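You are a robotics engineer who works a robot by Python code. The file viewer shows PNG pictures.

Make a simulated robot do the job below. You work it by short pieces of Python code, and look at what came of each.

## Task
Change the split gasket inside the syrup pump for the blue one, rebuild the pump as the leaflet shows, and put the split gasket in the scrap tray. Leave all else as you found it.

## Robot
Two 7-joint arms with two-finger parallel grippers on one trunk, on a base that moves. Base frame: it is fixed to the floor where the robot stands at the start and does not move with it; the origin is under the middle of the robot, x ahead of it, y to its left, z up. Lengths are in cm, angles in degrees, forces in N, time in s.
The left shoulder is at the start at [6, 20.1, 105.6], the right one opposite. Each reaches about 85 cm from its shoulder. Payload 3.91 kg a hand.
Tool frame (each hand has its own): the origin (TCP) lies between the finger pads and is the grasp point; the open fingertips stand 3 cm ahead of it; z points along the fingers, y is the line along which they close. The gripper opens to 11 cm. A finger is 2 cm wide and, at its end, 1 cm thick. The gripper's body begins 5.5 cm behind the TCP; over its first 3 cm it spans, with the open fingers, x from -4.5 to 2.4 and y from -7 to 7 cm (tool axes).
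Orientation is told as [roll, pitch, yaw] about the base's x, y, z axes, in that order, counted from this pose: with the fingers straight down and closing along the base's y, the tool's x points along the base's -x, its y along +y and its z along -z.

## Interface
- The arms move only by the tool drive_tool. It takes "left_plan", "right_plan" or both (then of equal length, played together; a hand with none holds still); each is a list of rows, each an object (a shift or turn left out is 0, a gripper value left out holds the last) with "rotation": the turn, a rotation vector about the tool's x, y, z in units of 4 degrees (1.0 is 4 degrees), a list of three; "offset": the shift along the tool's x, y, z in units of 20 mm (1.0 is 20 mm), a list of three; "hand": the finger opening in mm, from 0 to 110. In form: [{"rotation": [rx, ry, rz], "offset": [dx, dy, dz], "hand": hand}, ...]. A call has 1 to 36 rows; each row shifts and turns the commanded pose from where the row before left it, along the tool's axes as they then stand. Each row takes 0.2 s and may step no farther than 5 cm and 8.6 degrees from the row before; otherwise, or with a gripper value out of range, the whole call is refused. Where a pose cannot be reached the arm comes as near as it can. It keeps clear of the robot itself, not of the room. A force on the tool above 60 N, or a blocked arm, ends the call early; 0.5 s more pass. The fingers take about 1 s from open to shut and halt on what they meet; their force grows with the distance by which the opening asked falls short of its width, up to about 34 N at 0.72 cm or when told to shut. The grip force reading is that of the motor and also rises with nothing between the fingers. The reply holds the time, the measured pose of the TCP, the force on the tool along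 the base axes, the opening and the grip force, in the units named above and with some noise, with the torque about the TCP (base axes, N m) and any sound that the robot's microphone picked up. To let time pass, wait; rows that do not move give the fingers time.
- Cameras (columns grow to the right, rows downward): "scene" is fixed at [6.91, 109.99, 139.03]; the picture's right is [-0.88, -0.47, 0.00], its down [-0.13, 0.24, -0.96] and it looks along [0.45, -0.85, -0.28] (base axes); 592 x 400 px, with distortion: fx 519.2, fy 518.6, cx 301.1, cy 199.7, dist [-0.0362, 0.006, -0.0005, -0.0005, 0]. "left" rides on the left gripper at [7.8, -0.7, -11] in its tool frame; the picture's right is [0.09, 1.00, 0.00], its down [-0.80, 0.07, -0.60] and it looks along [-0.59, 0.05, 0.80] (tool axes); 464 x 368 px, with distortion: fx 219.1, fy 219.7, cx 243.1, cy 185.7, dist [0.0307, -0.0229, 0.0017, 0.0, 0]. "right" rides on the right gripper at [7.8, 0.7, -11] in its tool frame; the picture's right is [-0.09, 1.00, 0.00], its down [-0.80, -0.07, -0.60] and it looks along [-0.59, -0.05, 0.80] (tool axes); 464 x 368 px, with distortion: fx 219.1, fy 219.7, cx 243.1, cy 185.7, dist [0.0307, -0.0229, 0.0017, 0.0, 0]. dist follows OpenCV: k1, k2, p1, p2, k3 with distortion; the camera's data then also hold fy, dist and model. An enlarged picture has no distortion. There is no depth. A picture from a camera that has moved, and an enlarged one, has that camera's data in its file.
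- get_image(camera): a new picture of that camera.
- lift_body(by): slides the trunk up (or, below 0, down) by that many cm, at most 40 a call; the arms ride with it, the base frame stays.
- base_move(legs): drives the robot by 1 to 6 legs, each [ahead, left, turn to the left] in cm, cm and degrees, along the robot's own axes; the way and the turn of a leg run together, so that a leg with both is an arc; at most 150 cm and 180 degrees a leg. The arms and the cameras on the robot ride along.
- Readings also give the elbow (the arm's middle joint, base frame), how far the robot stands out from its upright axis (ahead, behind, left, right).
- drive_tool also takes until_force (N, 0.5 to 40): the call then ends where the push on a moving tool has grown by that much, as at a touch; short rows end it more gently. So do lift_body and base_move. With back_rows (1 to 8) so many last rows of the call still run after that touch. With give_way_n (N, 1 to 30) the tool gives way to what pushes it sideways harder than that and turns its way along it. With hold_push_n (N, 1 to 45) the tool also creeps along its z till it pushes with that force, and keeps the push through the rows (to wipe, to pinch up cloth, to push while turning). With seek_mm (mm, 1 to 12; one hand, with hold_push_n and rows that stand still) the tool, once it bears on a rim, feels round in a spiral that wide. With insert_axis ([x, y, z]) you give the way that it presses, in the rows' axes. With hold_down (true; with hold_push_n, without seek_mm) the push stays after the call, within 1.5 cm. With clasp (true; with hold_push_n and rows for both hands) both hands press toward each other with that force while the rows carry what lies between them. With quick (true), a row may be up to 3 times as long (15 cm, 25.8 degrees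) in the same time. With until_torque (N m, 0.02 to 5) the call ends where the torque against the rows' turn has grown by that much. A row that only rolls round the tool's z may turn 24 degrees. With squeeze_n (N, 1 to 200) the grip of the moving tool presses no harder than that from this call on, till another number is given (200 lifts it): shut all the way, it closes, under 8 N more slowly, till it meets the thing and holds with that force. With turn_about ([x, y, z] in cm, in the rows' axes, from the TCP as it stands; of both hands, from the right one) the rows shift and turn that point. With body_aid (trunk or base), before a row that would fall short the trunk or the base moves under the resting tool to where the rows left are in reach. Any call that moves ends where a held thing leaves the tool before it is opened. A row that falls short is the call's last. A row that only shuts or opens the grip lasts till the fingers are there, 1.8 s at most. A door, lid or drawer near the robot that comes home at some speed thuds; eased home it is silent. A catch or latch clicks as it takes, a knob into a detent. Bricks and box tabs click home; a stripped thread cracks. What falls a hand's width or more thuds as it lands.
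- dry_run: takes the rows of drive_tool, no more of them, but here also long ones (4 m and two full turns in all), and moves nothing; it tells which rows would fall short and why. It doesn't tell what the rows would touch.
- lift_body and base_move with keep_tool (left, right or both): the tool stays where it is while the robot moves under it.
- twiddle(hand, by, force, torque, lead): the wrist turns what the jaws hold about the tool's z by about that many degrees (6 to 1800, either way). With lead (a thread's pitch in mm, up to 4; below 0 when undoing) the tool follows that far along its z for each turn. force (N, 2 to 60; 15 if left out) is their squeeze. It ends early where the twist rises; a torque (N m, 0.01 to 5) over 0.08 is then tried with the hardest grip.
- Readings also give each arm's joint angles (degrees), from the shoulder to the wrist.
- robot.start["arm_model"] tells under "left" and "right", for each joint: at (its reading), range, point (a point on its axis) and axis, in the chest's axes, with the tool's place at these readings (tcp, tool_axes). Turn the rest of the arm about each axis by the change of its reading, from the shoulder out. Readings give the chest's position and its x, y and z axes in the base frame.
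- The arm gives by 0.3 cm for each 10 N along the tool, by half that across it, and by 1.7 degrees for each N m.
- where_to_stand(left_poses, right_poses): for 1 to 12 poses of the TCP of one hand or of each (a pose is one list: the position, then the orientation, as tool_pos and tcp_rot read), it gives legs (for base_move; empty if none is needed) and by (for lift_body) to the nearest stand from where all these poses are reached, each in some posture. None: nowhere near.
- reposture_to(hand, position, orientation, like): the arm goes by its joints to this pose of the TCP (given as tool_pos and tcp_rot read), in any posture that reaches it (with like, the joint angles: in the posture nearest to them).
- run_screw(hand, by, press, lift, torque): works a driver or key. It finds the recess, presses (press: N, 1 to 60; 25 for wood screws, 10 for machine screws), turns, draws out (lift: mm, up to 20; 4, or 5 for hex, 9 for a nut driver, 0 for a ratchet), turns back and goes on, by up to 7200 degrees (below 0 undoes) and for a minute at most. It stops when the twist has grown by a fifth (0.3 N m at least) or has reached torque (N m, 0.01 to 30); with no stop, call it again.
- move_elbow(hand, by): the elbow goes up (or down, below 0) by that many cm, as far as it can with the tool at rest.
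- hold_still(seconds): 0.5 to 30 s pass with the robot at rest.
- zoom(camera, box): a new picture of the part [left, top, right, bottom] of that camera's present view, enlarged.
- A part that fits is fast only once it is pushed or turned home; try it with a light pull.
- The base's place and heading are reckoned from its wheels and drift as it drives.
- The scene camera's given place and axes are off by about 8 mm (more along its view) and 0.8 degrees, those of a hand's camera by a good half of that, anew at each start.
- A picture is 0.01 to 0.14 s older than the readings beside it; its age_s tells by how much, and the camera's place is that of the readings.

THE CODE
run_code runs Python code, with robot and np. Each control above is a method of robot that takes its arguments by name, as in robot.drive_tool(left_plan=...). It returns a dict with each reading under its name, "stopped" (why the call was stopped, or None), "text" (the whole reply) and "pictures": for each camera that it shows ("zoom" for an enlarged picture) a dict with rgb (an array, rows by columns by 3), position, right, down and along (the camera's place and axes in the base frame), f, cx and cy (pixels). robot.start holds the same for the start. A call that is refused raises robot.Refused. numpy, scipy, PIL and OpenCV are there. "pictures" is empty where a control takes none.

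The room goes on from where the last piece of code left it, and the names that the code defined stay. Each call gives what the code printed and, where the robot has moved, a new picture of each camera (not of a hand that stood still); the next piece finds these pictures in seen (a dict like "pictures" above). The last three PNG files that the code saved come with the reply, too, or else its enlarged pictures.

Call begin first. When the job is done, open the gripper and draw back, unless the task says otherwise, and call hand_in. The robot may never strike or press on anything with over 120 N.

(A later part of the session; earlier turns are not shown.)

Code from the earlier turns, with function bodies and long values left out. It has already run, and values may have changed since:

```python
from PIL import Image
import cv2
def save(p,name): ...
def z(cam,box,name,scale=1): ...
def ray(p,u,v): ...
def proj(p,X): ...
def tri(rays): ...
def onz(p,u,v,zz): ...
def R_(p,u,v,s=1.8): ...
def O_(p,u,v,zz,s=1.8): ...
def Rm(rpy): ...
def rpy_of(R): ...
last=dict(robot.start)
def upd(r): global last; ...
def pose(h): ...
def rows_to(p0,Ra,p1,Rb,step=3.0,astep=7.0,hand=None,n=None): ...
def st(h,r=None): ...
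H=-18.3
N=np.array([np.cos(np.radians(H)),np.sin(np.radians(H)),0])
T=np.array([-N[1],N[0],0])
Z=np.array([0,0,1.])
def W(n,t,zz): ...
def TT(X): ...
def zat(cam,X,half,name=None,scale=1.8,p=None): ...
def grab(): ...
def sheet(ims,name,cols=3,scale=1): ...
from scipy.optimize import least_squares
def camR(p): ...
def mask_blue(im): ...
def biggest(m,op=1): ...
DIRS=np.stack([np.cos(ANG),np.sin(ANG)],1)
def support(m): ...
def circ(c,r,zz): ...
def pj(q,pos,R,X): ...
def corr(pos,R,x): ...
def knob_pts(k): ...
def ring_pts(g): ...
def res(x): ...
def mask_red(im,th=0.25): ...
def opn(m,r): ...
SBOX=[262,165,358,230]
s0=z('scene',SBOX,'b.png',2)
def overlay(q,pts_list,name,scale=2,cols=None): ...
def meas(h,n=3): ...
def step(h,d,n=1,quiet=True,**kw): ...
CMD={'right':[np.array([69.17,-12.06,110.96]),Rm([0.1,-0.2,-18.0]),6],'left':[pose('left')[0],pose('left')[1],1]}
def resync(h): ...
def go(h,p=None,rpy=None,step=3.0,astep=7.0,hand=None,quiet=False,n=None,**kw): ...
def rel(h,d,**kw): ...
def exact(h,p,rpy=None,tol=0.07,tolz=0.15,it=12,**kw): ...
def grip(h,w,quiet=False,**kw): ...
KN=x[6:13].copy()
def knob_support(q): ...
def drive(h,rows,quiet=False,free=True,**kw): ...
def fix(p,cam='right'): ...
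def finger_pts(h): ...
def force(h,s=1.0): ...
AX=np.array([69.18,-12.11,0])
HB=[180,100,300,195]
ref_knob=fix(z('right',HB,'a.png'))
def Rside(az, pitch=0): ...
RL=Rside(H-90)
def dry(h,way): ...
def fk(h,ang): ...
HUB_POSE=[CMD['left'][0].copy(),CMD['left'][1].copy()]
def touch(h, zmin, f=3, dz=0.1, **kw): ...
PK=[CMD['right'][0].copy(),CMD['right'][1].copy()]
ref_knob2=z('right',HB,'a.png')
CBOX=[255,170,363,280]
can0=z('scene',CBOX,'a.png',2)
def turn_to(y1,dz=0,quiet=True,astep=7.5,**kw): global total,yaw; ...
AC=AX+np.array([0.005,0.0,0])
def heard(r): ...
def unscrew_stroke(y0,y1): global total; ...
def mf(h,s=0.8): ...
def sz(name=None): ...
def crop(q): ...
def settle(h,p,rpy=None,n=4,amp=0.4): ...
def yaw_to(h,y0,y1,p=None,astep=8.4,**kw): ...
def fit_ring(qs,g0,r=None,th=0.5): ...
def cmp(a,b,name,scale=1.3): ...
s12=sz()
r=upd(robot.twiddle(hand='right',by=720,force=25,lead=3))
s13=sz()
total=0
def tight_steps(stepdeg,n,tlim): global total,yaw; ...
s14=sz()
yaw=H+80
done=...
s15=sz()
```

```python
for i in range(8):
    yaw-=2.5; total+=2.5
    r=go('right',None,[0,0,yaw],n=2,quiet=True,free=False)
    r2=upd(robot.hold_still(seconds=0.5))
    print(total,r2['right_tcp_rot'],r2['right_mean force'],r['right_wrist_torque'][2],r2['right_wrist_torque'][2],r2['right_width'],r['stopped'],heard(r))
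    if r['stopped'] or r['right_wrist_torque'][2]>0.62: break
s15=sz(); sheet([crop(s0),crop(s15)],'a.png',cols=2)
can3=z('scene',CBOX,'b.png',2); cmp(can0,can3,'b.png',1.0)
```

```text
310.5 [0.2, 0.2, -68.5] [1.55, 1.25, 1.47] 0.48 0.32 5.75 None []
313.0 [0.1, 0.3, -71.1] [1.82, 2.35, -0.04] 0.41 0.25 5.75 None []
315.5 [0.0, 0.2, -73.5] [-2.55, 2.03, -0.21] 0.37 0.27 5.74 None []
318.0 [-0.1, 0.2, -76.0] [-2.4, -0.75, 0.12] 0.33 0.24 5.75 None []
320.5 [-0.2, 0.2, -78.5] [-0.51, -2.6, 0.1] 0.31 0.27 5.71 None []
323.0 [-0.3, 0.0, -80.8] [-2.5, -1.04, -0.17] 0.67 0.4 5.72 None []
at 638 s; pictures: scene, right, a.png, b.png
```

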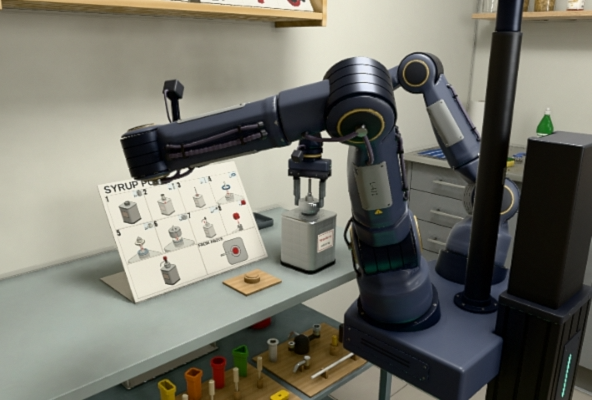

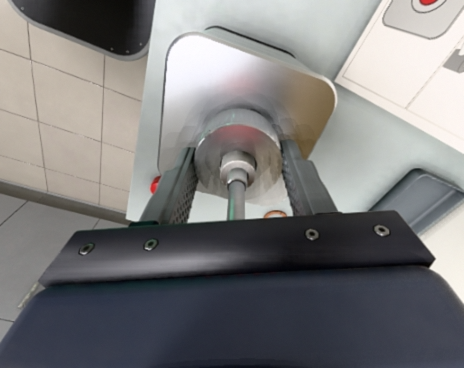

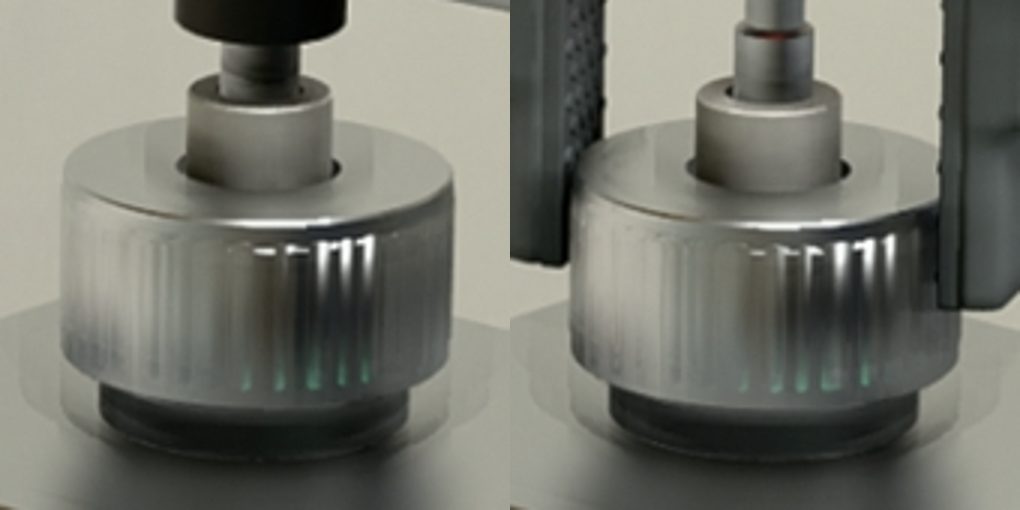

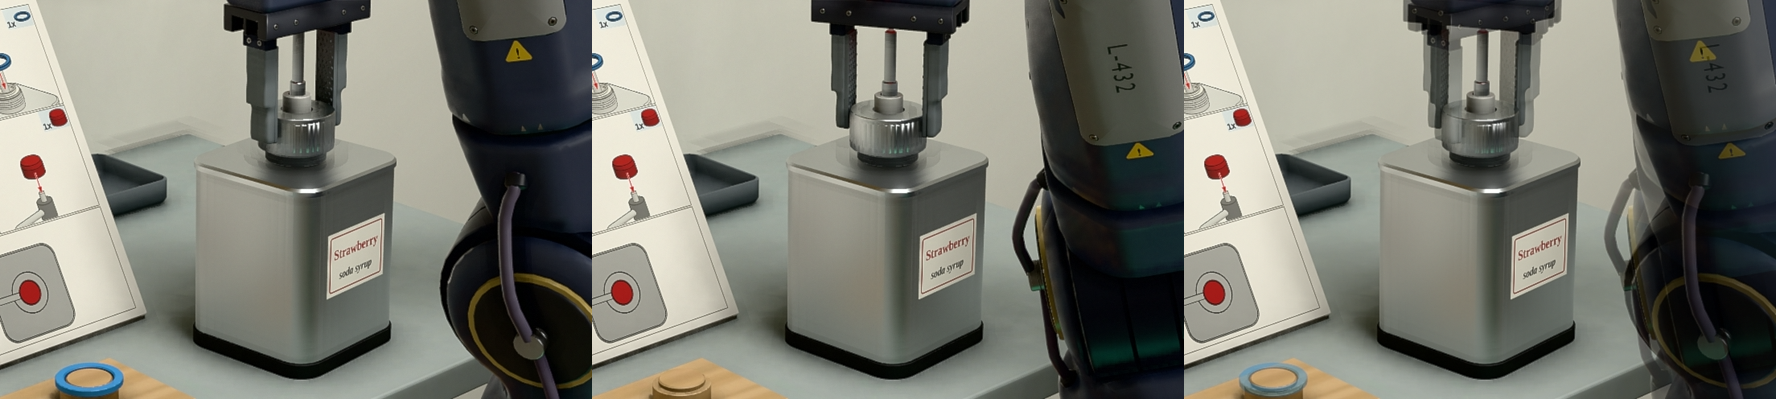

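```python
grip('right',72)
yaw_to('right',yaw,H,p=AC+102*Z); yaw=H
go('right',AC+112*Z,[0,0,H],step=1.5)
def avgz(n=4): return np.mean([robot.zoom(camera='scene',box=SBOX)['pictures']['zoom']['rgb'].astype(float) for i in range(n)],0)
now=avgz()
def shift(a,b,box):
    x0,y0,x1,y1=box
    A=cv2.cvtColor(a.astype(np.float32),cv2.COLOR_RGB2GRAY)[y0:y1,x0:x1]; B=cv2.cvtColor(b.astype(np.float32),cv2.COLOR_RGB2GRAY)[y0:y1,x0:x1]
    M=np.eye(2,3,dtype=np.float32); cc,M=cv2.findTransformECC(A,B,M,cv2.MOTION_TRANSLATION,(3,100,1e-6),None,3); return round(cc,3),M[:,2].round(2)
for nm,b in [('collar top-left',(220,200,262,228)),('collar top-right',(322,200,362,228)),('collar bottom',(240,286,340,302)),('hole',(258,208,324,228)),('can corner',(110,285,170,330)),('can corner2',(420,280,465,325))]:
    try: print(nm,shift(s0['rgb'],now,b))
    except Exception as e: print(nm,'fail')
Image.fromarray(now.astype(np.uint8)).resize((1184,798),Image.LANCZOS).save('a.png')
```

```text
right t 640.4 pos [69.22, -12.21, 100.16] rot [-0.2, 0.0, -81.7] F [0.4, -0.8, -0.3] T [-0.02, 0.0, -0.02] w 7.23 g 0.1 stop: None
right t 642.6 pos [69.05, -11.96, 102.03] rot [0.0, 0.0, -18.4] F [0.4, -0.2, 0.0] T [-0.01, 0.0, -0.03] w 7.23 g 0.2 stop: None
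right t 644.3 pos [69.27, -12.06, 112.03] rot [0.0, 0.0, -18.5] F [-0.1, -0.1, 0.7] T [-0.01, 0.01, -0.01] w 7.23 g 0.0 stop: None
collar top-left (0.993, array([-0.01,  0.76], dtype=float32))
collar top-right (0.994, array([-0.07,  0.65], dtype=float32))
collar bottom (0.957, array([2.71, 0.76], dtype=float32))
hole (0.809, array([-0.37,  1.13], dtype=float32))
can corner (0.999, array([0.01, 0.01], dtype=float32))
can corner2 (0.997, array([0.03, 0.21], dtype=float32))
at 644 s; pictures: scene, right, a.png
```

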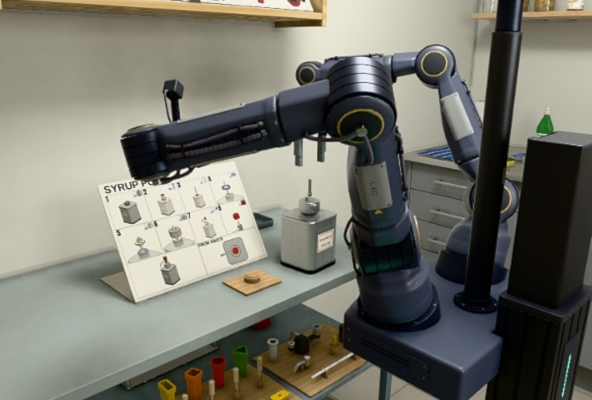

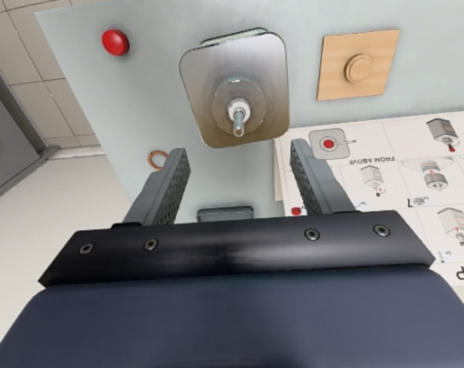

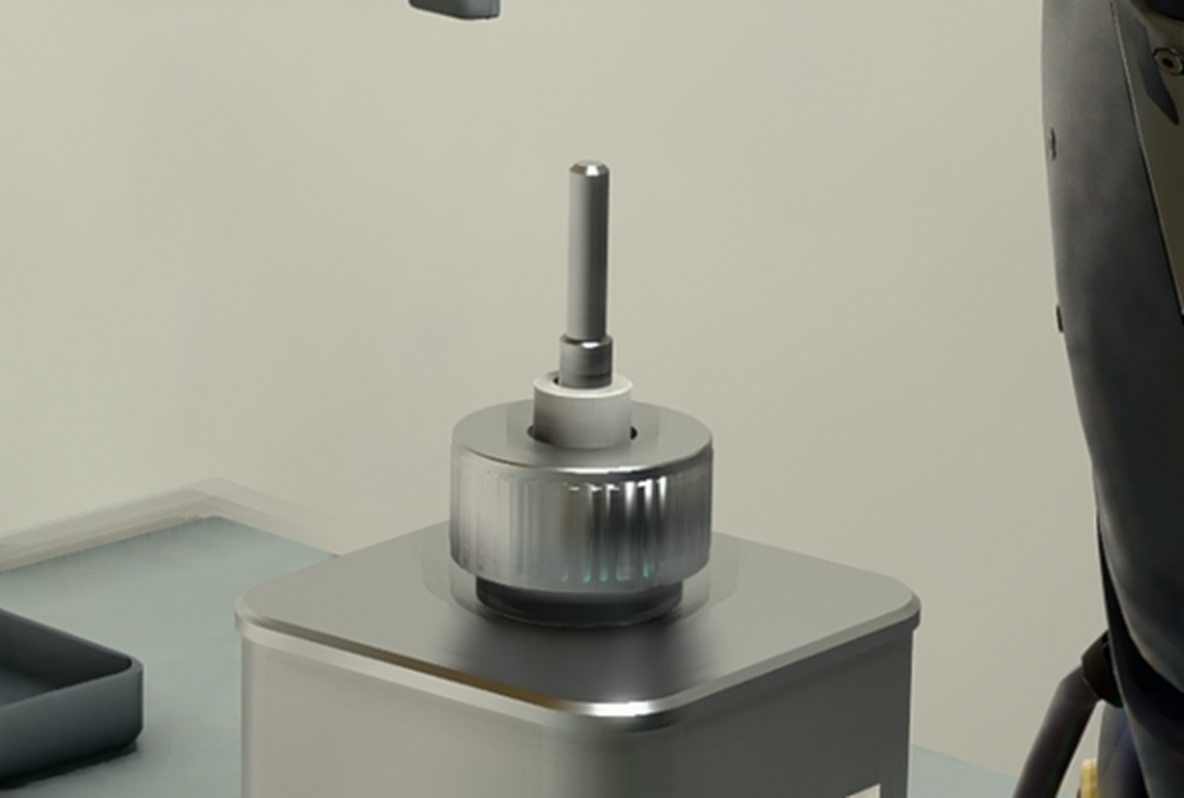

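```python
go('right',W(60,-9,112),[0,0,H],hand=55,quiet=True)
go('left',W(58,38,118),Rside(H-80),step=2.5,quiet=True)
go('left',AX+22*T+111*Z,RL,step=2.5,quiet=True)
HP=HUB_POSE[0]*[1,1,0]; print(HUB_POSE[0],HP-(AX+2*T))
go('left',HP+8*T+110.5*Z,RL,step=2.5,quiet=True)
go('left',HP+110.5*Z,RL,step=2,quiet=True)
for zz in (109.5,108.5,107.6): go('left',HP+zz*Z,RL,quiet=True)
go('left',HP+106.9*Z,RL)
print(last['left_joint angles'],last['left_elbow'])
ql=z('left',[180,110,300,220],'a.png',2)
sb=sz('b.png')
qr=zat('right',AX+105*Z,40,'c.png',2)
```

```text
[ 69.7907368  -10.21350541 102.1625    ] [-0.01724811 -0.00235637  0.        ]
left t 655.3 pos [72.69, -2.03, 110.49] rot [35.7, 89.7, 107.8] F [-0.9, 0.2, -0.9] T [0.01, 0.01, -0.03] w 2.42 g 33.8 stop: None
   >> left hand out of reach, approached as far as the arm can: row 1 (row 1: joint 1 at its end (1 is at the shoulder); short by 2.2 cm and 0.0 degrees)
[-129.7, -78.1, -89.2, 92.5, -15.0, 50.7, 108.0] [63.03, 43.34, 103.27]
at 655 s; pictures: scene, right, left, a.png, b.png, c.png
```

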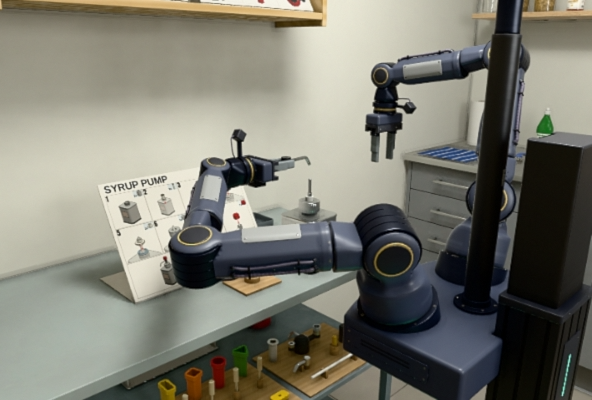

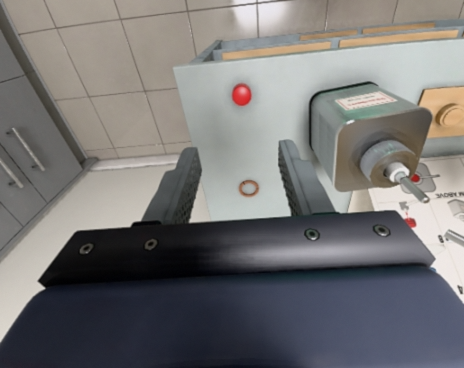

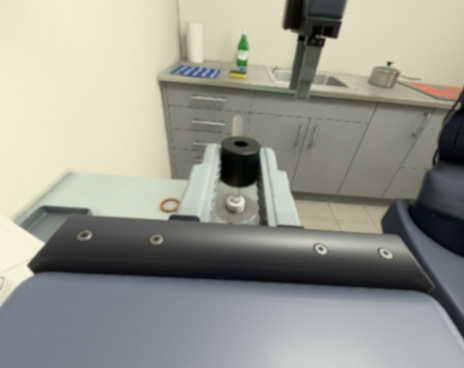

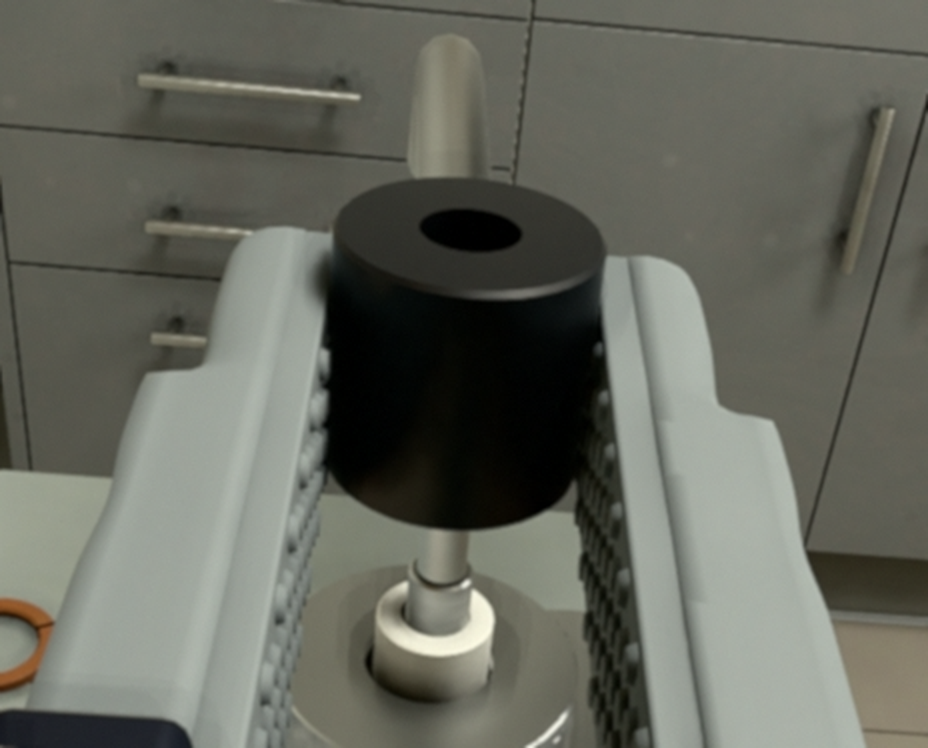

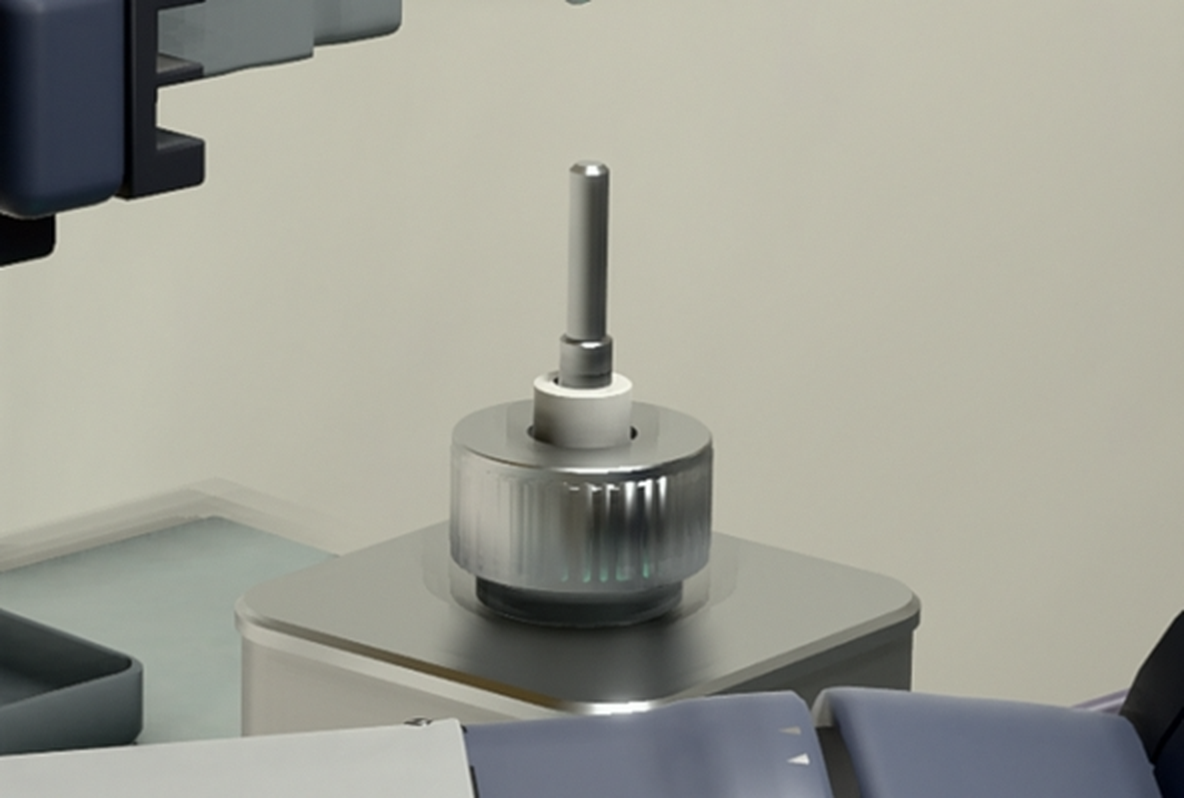

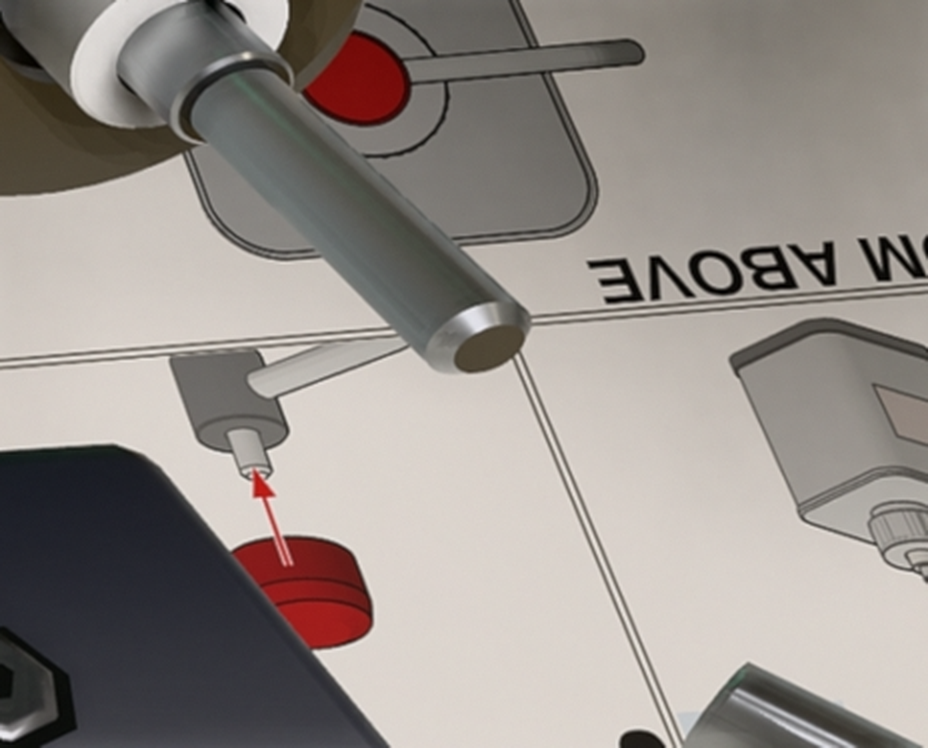

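```python
resync('left')
go('left',W(66,32,116),RL,step=2.5)
go('left',W(57,40,126),Rside(H-80),step=2.5)
print(last['left_joint angles'],fk('left',last['left_joint angles']))
```

```text
left t 657.7 pos [72.33, 9.29, 115.93] rot [-53.0, 89.9, 19.1] F [-1.1, 0.3, -1.3] T [0.0, 0.01, 0.01] w 2.42 g 34.0 stop: None
left t 659.8 pos [66.49, 20.15, 125.88] rot [164.7, 89.7, -113.5] F [0.5, 0.1, 0.1] T [0.02, -0.03, -0.02] w 2.42 g 34.3 stop: None
[-91.2, -57.5, -63.8, 97.5, 6.6, 67.1, 116.0] [array([25.16, 29.18, 90.95]), array([ 25.14,  34.72, 106.07]), array([ 25.3 ,  44.62, 108.25]), array([ 25.66,  67.74, 113.32]), array([ 34.48,  65.37, 117.37]), array([ 53.21,  60.34, 125.98]), array([ 54.44,  53.45, 126.  ]), array([ 56.8 ,  40.15, 126.05])]
at 660 s; pictures: scene, left
```

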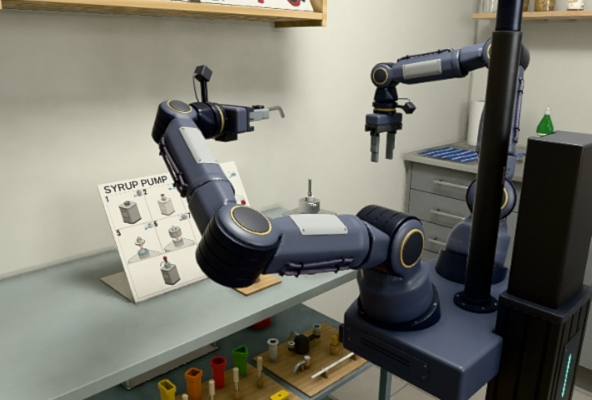

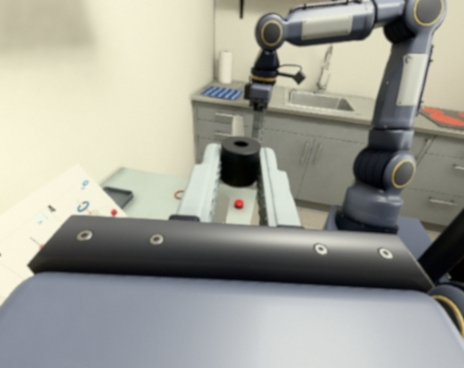

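```python
a0=np.array(last['left_joint angles']); a1=np.array([15,8,-14,100,66,96,60.])
for s_ in np.linspace(0,1,9):
    P=fk('left',a0+(a1-a0)*s_); print(round(s_,2),'elbow',P[3],'wrist',P[5],'tcp',P[7])
```

```text
0.0 elbow [ 25.66  67.74 113.32] wrist [ 53.21  60.34 125.98] tcp [ 56.8   40.15 126.05]
0.12 elbow [ 19.71  65.82 118.14] wrist [ 48.18  61.5  130.18] tcp [ 53.13  41.65 128.9 ]
0.25 elbow [ 15.57  62.32 123.07] wrist [ 44.84  60.51 133.73] tcp [ 50.59  41.04 130.85]
0.38 elbow [ 13.62  57.93 127.77] wrist [ 43.68  58.33 136.16] tcp [ 49.62  39.21 131.73]
0.5 elbow [ 13.97  53.45 131.9 ] wrist [ 44.64  56.02 137.08] tcp [ 50.24  37.11 131.48]
0.62 elbow [ 16.38  49.64 135.11] wrist [ 47.19  54.45 136.21] tcp [ 52.12  35.49 130.16]
0.75 elbow [ 20.31  47.13 137.14] wrist [ 50.49  54.2  133.48] tcp [ 54.78  34.92 127.97]
0.88 elbow [ 25.02  46.34 137.81] wrist [ 53.55  55.42 129.  ] tcp [ 57.71  35.72 125.18]
1.0 elbow [ 29.68  47.38 137.08] wrist [ 55.53  57.9  123.1 ] tcp [ 60.43  38.03 122.01]
at 660 s; pictures: none, as the robot has not moved
```

```python
pt=W(60,38,123); Rt=Rside(H-78,0)
r=upd(robot.reposture_to(hand='left',position=[float(v) for v in pt],orientation=[float(v) for v in rpy_of(Rt)],like=[15,8,-14,100,66,96,60])); st('left'); print(last['left_joint angles'],last['left_elbow'])
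resync('left')
def okgo(h,*a,**k):
    r=go(h,*a,**k)
    assert not r['stopped'] and 'out of reach' not in r['text'], r['text']
    return r
okgo('left',AX+22*T+112*Z,RL,step=2.5); print(last['left_joint angles'])
okgo('left',HP+8*T+110.5*Z,RL,step=2.5); print(last['left_joint angles'])
okgo('left',HP+4*T+110.5*Z,RL,step=2,quiet=True)
okgo('left',HP+110.5*Z,RL,step=2,quiet=True)
for zz in (109.7,109,108.3,107.6): okgo('left',HP+zz*Z,RL,quiet=True)
okgo('left',HP+106.9*Z,RL)
print(last['left_joint angles'],last['left_elbow'])
ql=z('left',[180,110,300,220],'a.png',2)
sb=sz('b.png')
qr=zat('right',AX+105*Z,40,'c.png',2)
```

```text
left t 663.6 pos [68.93, 17.21, 123.03] rot [83.2, 89.9, 166.9] F [0.0, -0.8, -0.4] T [0.03, 0.01, 0.02] w 2.42 g 33.6 stop: None
[14.8, 8.2, -14.5, 99.4, 68.0, 99.5, 63.5] [43.24, 35.46, 136.86]
left t 665.6 pos [76.03, 8.84, 111.97] rot [7.7, 89.8, 79.6] F [0.6, -0.4, 0.0] T [-0.01, -0.03, -0.01] w 2.42 g 33.7 stop: None
[12.2, 35.6, -9.6, 84.5, 67.1, 98.7, 53.8]
left t 667.7 pos [72.41, -2.56, 110.51] rot [13.4, 89.8, 85.1] F [0.5, 0.8, 0.0] T [0.02, 0.02, -0.03] w 2.42 g 34.0 stop: None
[2.3, 37.7, -4.4, 92.8, 72.9, 82.9, 49.5]
left t 672.8 pos [69.78, -10.17, 106.93] rot [106.4, 89.9, 177.9] F [0.0, 0.3, -0.4] T [0.04, 0.02, -0.01] w 2.42 g 33.5 stop: None
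[-4.0, 44.9, -1.7, 94.3, 79.3, 74.2, 42.9] [59.6, 23.7, 129.11]
at 673 s; pictures: scene, left, a.png, b.png, c.png
```

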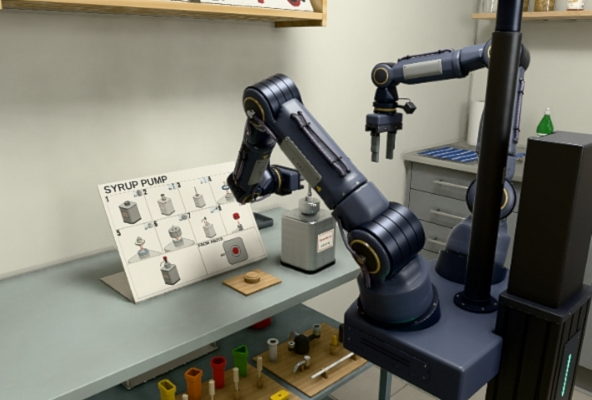

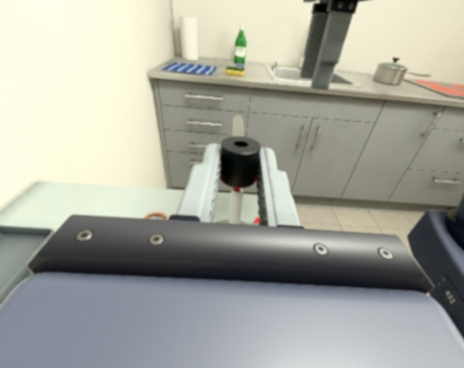

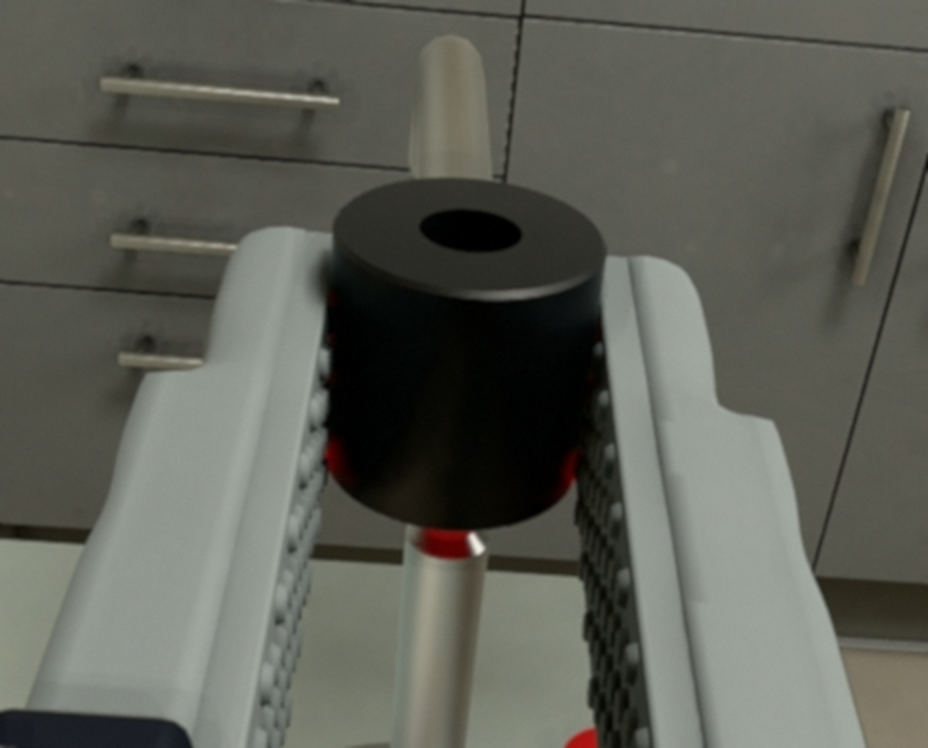

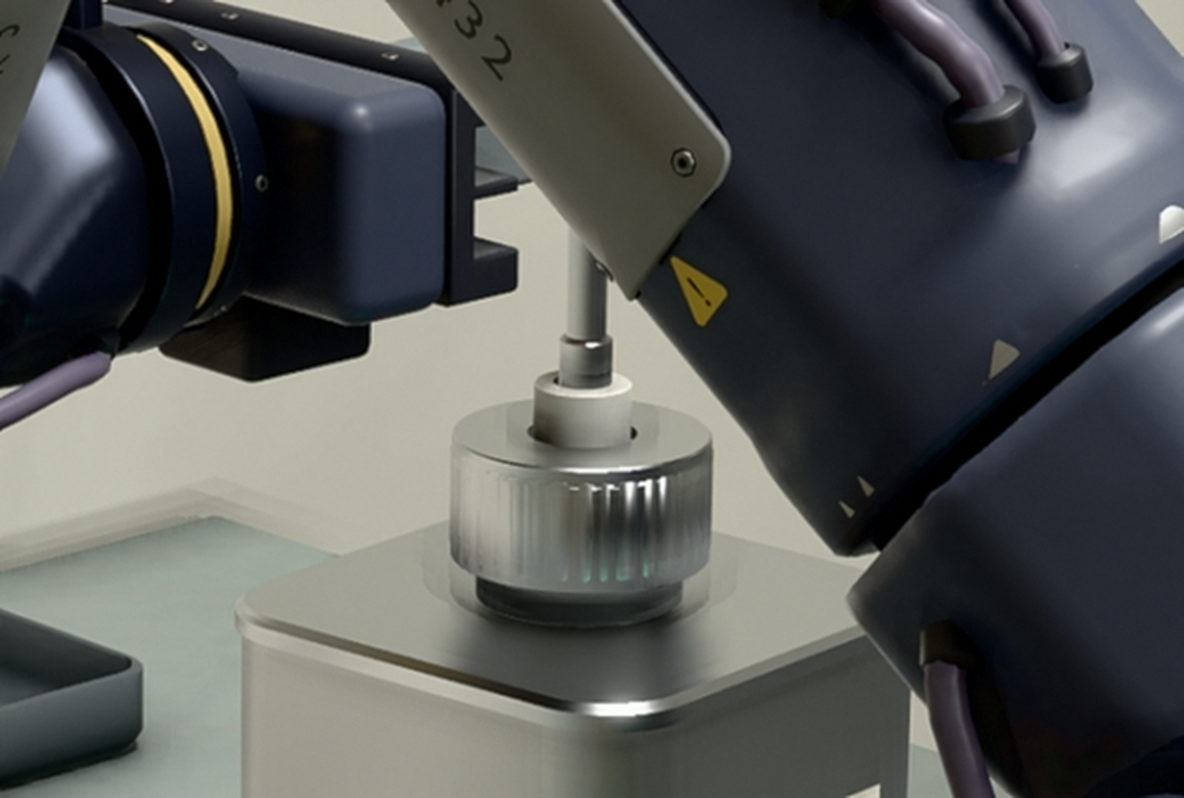

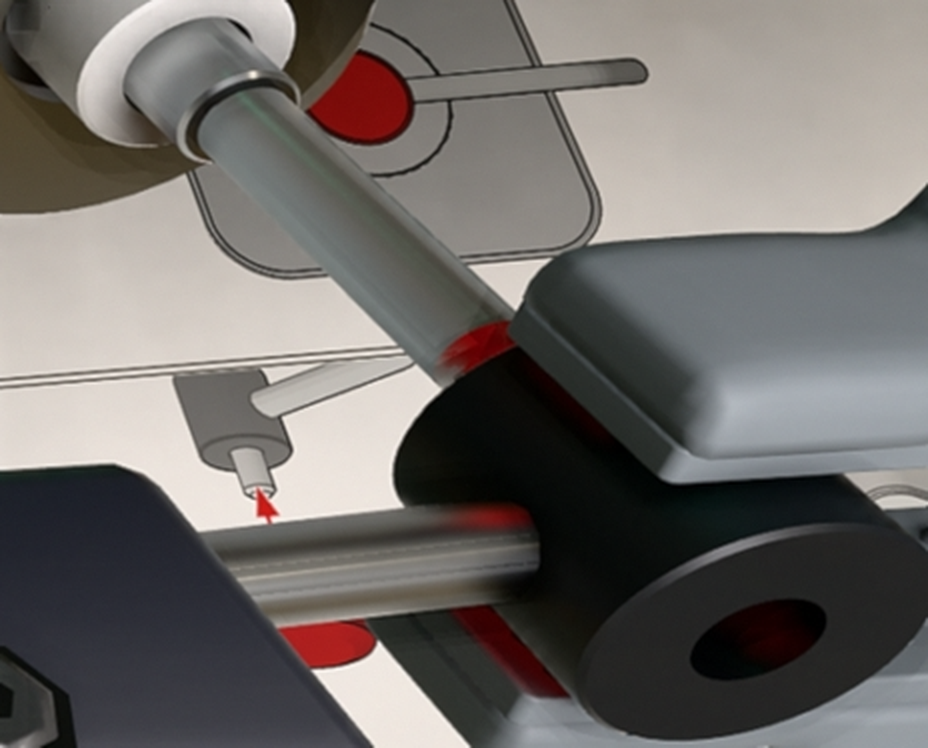

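```python
log=touch('left',105.2,2.5,0.15); print(log)
ql=z('left',[180,110,300,220],'a.png',2)
```

```text
[(106.15, 1.5), (106.0, 0.6), (105.85, 1.4), (105.7, 1.4), (105.55, 0.9), (105.4, 1.5), (105.25, 1.6), (105.1, 0.8)]
left t 680.7 pos [69.75, -10.2, 105.15] rot [97.5, 90.0, 169.1] F [1.1, 0.6, -0.8] T [0.03, -0.02, 0.0] w 2.42 g 34.1 stop: None
[(106.75, 0.6), (106.6, 1.0), (106.45, 0.6), (106.3, 0.6), (106.15, 1.5), (106.0, 0.6), (105.85, 1.4), (105.7, 1.4), (105.55, 0.9), (105.4, 1.5), (105.25, 1.6), (105.1, 0.8)]
at 681 s; pictures: scene, left, a.png
```

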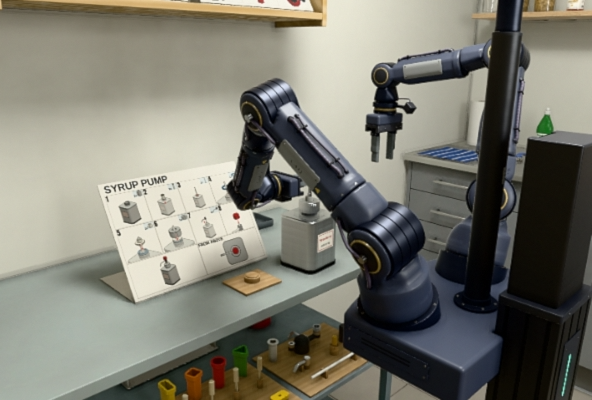

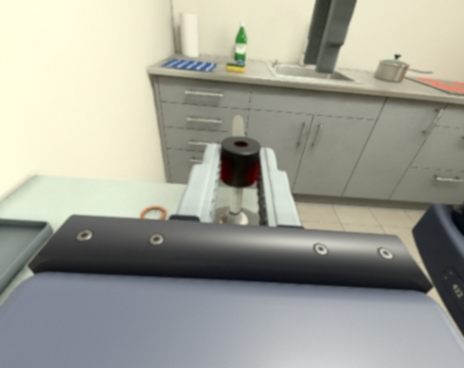

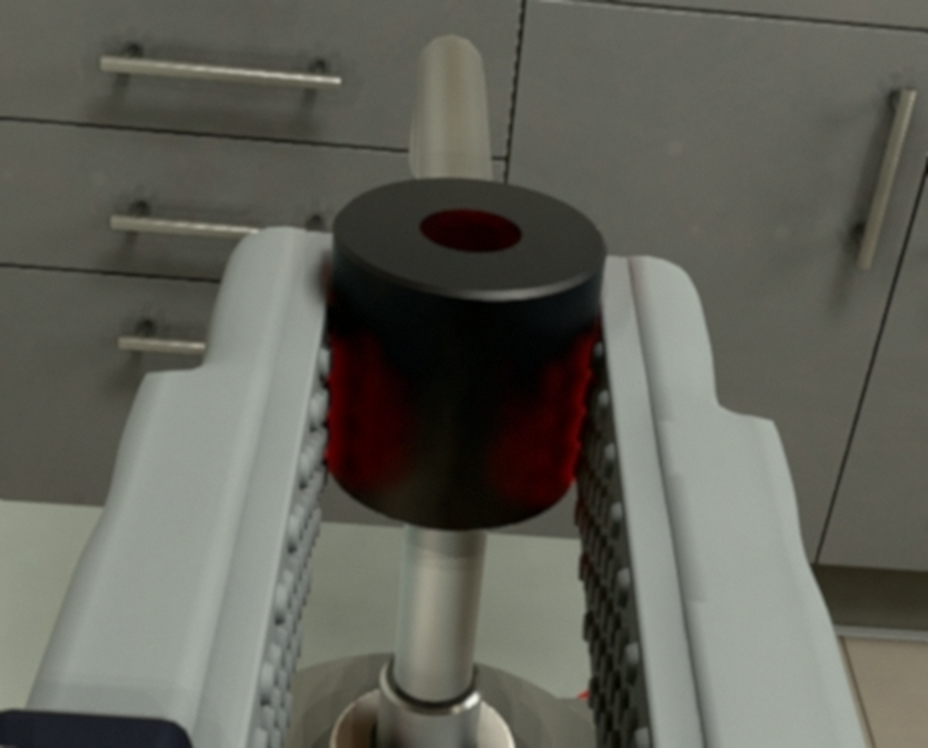

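```python
r=go('left',CMD['left'][0]*[1,1,0]+102.8*Z,step=0.25,until_force=3,free=False)
log=touch('left',101.7,3,0.1); print(log)
ql=z('left',[180,90,300,200],'a.png',2)
sb=sz('b.png')
```

```text
left t 683.1 pos [69.73, -10.25, 102.84] rot [113.2, 89.9, -175.3] F [1.4, 0.2, -0.4] T [0.02, 0.0, -0.02] w 2.42 g 33.7 stop: None
[(102.6, 1.3), (102.5, 1.2), (102.4, 0.9), (102.3, 0.9), (102.2, 0.6), (102.1, 0.7), (102.0, 1.2), (101.9, 3.7)]
left t 688.4 pos [69.71, -10.2, 102.14] rot [148.3, 89.8, -140.1] F [0.8, 0.4, 2.6] T [-0.04, -0.02, -0.04] w 2.42 g 34.1 stop: None
[(102.7, 0.4), (102.6, 1.3), (102.5, 1.2), (102.4, 0.9), (102.3, 0.9), (102.2, 0.6), (102.1, 0.7), (102.0, 1.2), (101.9, 3.7)]
at 688 s; pictures: scene, left, a.png, b.png
```

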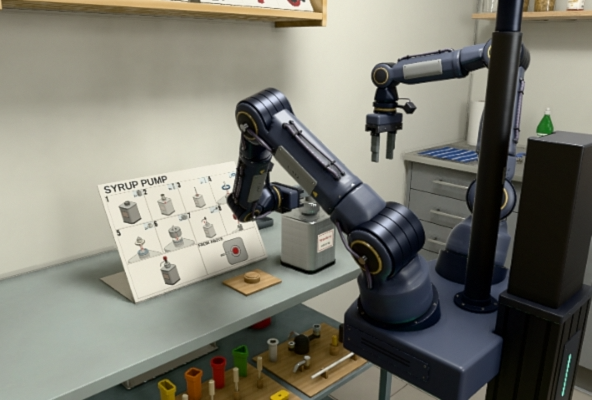

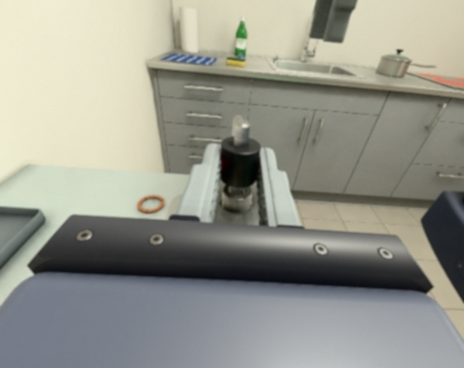

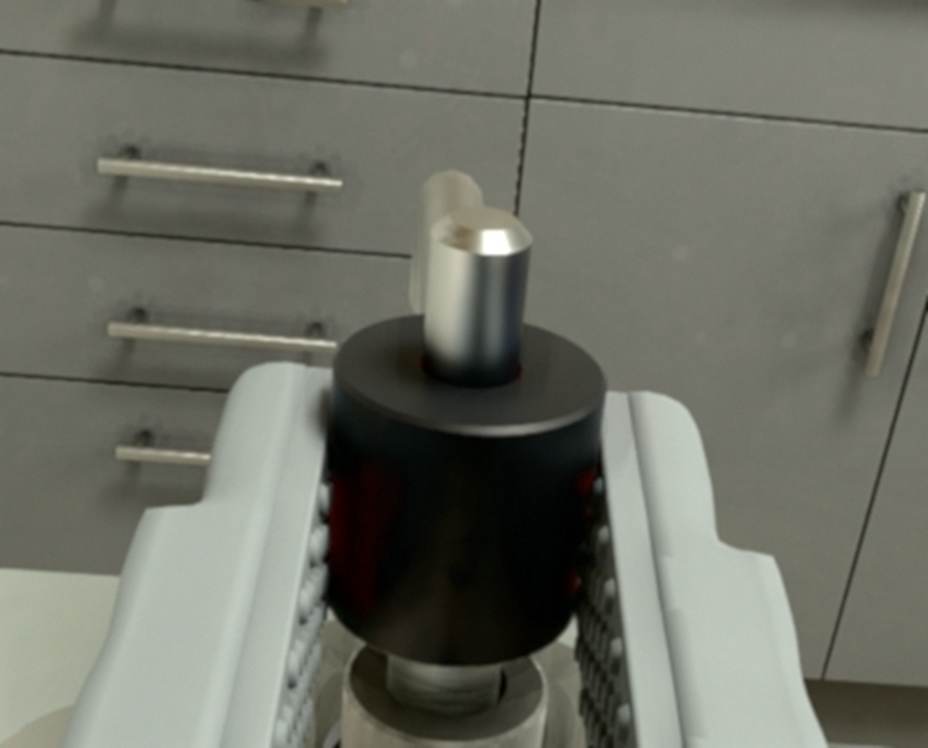

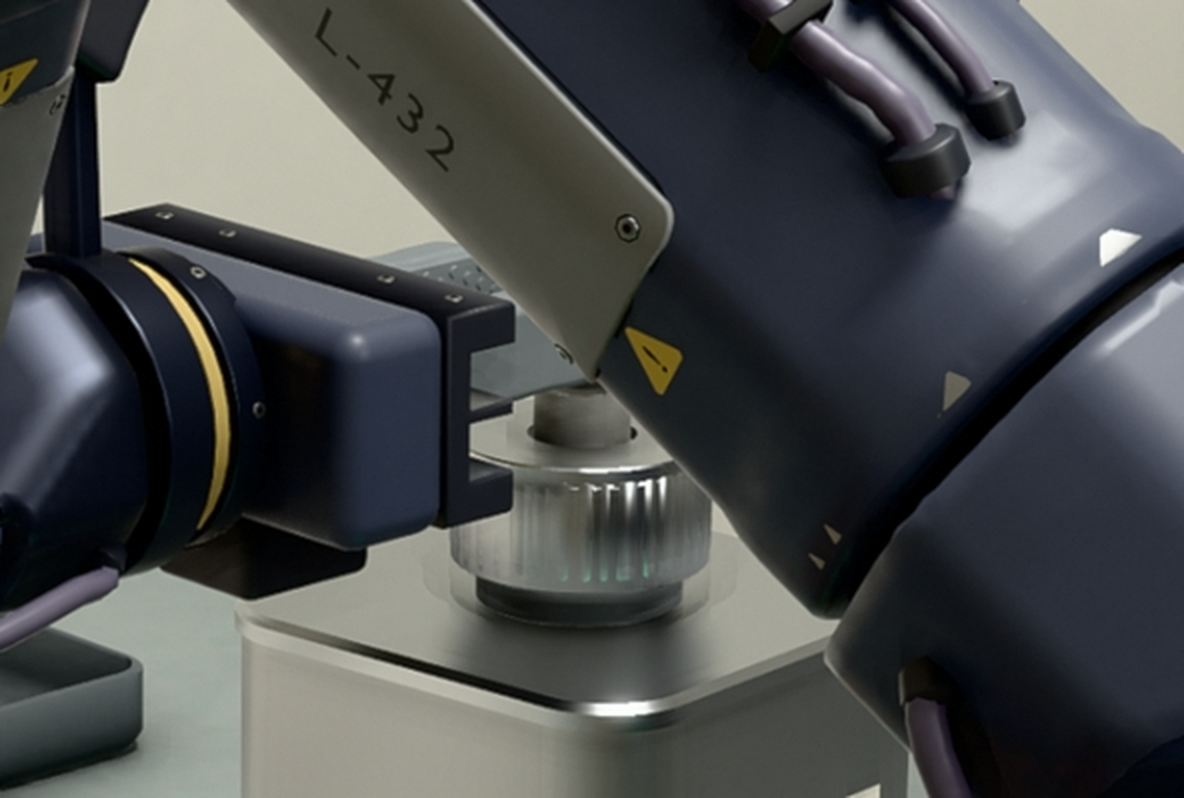

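```python
rel('left',[0,0,0.12],n=1,quiet=True,free=False)
grip('left',45)
okgo('left',HP+6*T+102.3*Z,RL,step=1.0)
go('right',PK[0]*[1,1,0]+100*Z,[0,0,H],hand=54,quiet=True)
go('right',PK[0]+8*Z,[0,0,H],quiet=True)
go('right',PK[0]+4*Z,[0,0,H],step=1.5,quiet=True)
go('right',PK[0]+2.5*Z,[0,0,H],step=1,quiet=True)
go('right',PK[0]+0.15*Z,[0,0,H],step=0.5,until_force=4)
q1=z('right',HB,'a.png'); cmp(ref_knob2,q1,'a.png')
def knob_in_tool(q):
    q=fix(q); s=knob_support(q); c,R,_=CMD['right']
    def rr(d):
        k=KN.copy(); k[:2]=d[:2]; k[[3,4,6]]+=d[2]-KN[3]
        return (pj(q,np.array(q['position']),camR(q),knob_pts(k))@DIRS.T).max(0)-s
    sol=least_squares(rr,c-3.1*Z); return (R.T@(sol.x-c)).round(2),round(float(np.sqrt(np.mean(sol.fun**2))),2)
print(knob_in_tool(q1),knob_in_tool(ref_knob2),knob_in_tool(ref_knob))
```

```text
left t 690.4 pos [69.73, -10.24, 102.06] rot [101.2, 89.9, 172.9] F [0.0, 0.8, -0.6] T [0.02, 0.05, -0.03] w 4.53 g 0.1 stop: None
left t 692.3 pos [71.61, -4.64, 102.4] rot [100.5, 89.7, 172.0] F [0.5, 0.4, 0.1] T [-0.02, 0.02, -0.02] w 4.53 g 0.1 stop: None
right t 699.2 pos [56.94, -28.25, 83.2] rot [0.0, 0.0, -18.4] F [0.4, 0.8, 0.3] T [0.0, -0.02, 0.01] w 5.43 g 0.0 stop: None
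(array([-0.12,  0.03,  3.41]), 0.52) (array([-0.07,  0.06,  3.23]), 0.59) (array([0.05, 0.04, 3.05]), 2.68)
at 699 s; pictures: scene, right, left, a.png
```

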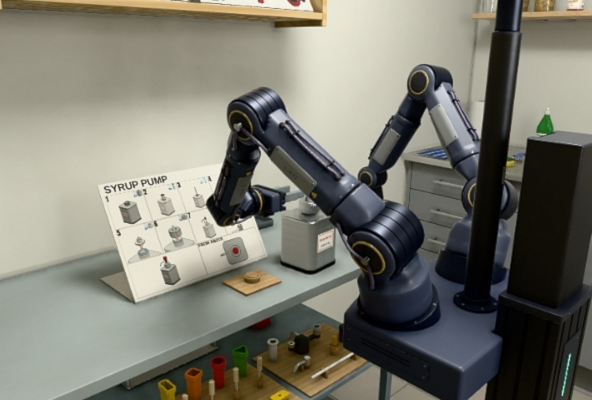

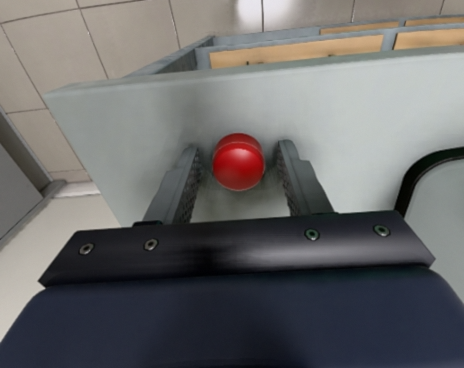

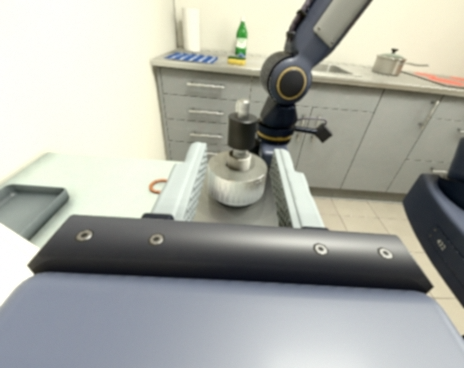

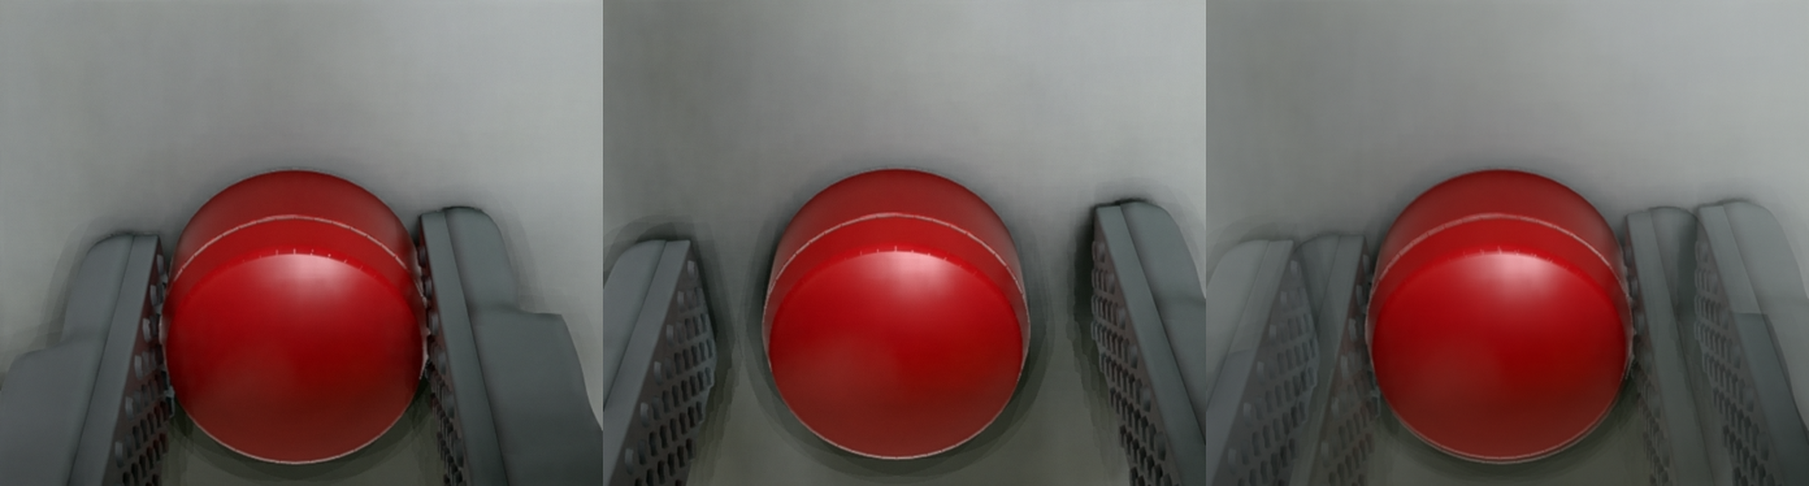

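```python
rel('right',-0.15*Z+0.06*N,n=1,quiet=True,free=False)
grip('right',0,squeeze_n=200)
rel('right',[0,0,3],step=1,quiet=True)
q1=z('right',HB,'a.png'); print(knob_in_tool(q1))
go('right',W(63,-9,113),[0,0,H],quiet=True)
go('right',AX+113*Z,[0,0,H+90],quiet=True)
for zz in (112,111,110,109.3): go('right',AX+zz*Z,[0,0,H+90],quiet=True)
go('right',AX+108.7*Z,[0,0,H+90])
ql=z('left',[190,60,295,145],'a.png',2)
sb=sz('b.png')
q=fix(z('right',HB,'c.png',2))
```

```text
right t 701.7 pos [57.05, -28.25, 83.02] rot [-0.1, 0.1, -18.5] F [1.1, 0.2, 1.4] T [-0.01, -0.04, -0.03] w 3.44 g 34.1 stop: None
(array([0.03, 0.05, 3.21]), 1.12)
right t 711.8 pos [69.24, -11.98, 108.8] rot [-0.2, 0.0, 71.9] F [0.5, 0.2, -0.2] T [0.01, -0.02, 0.01] w 3.44 g 34.2 stop: None
at 712 s; pictures: scene, right, left, a.png, b.png, c.png
```

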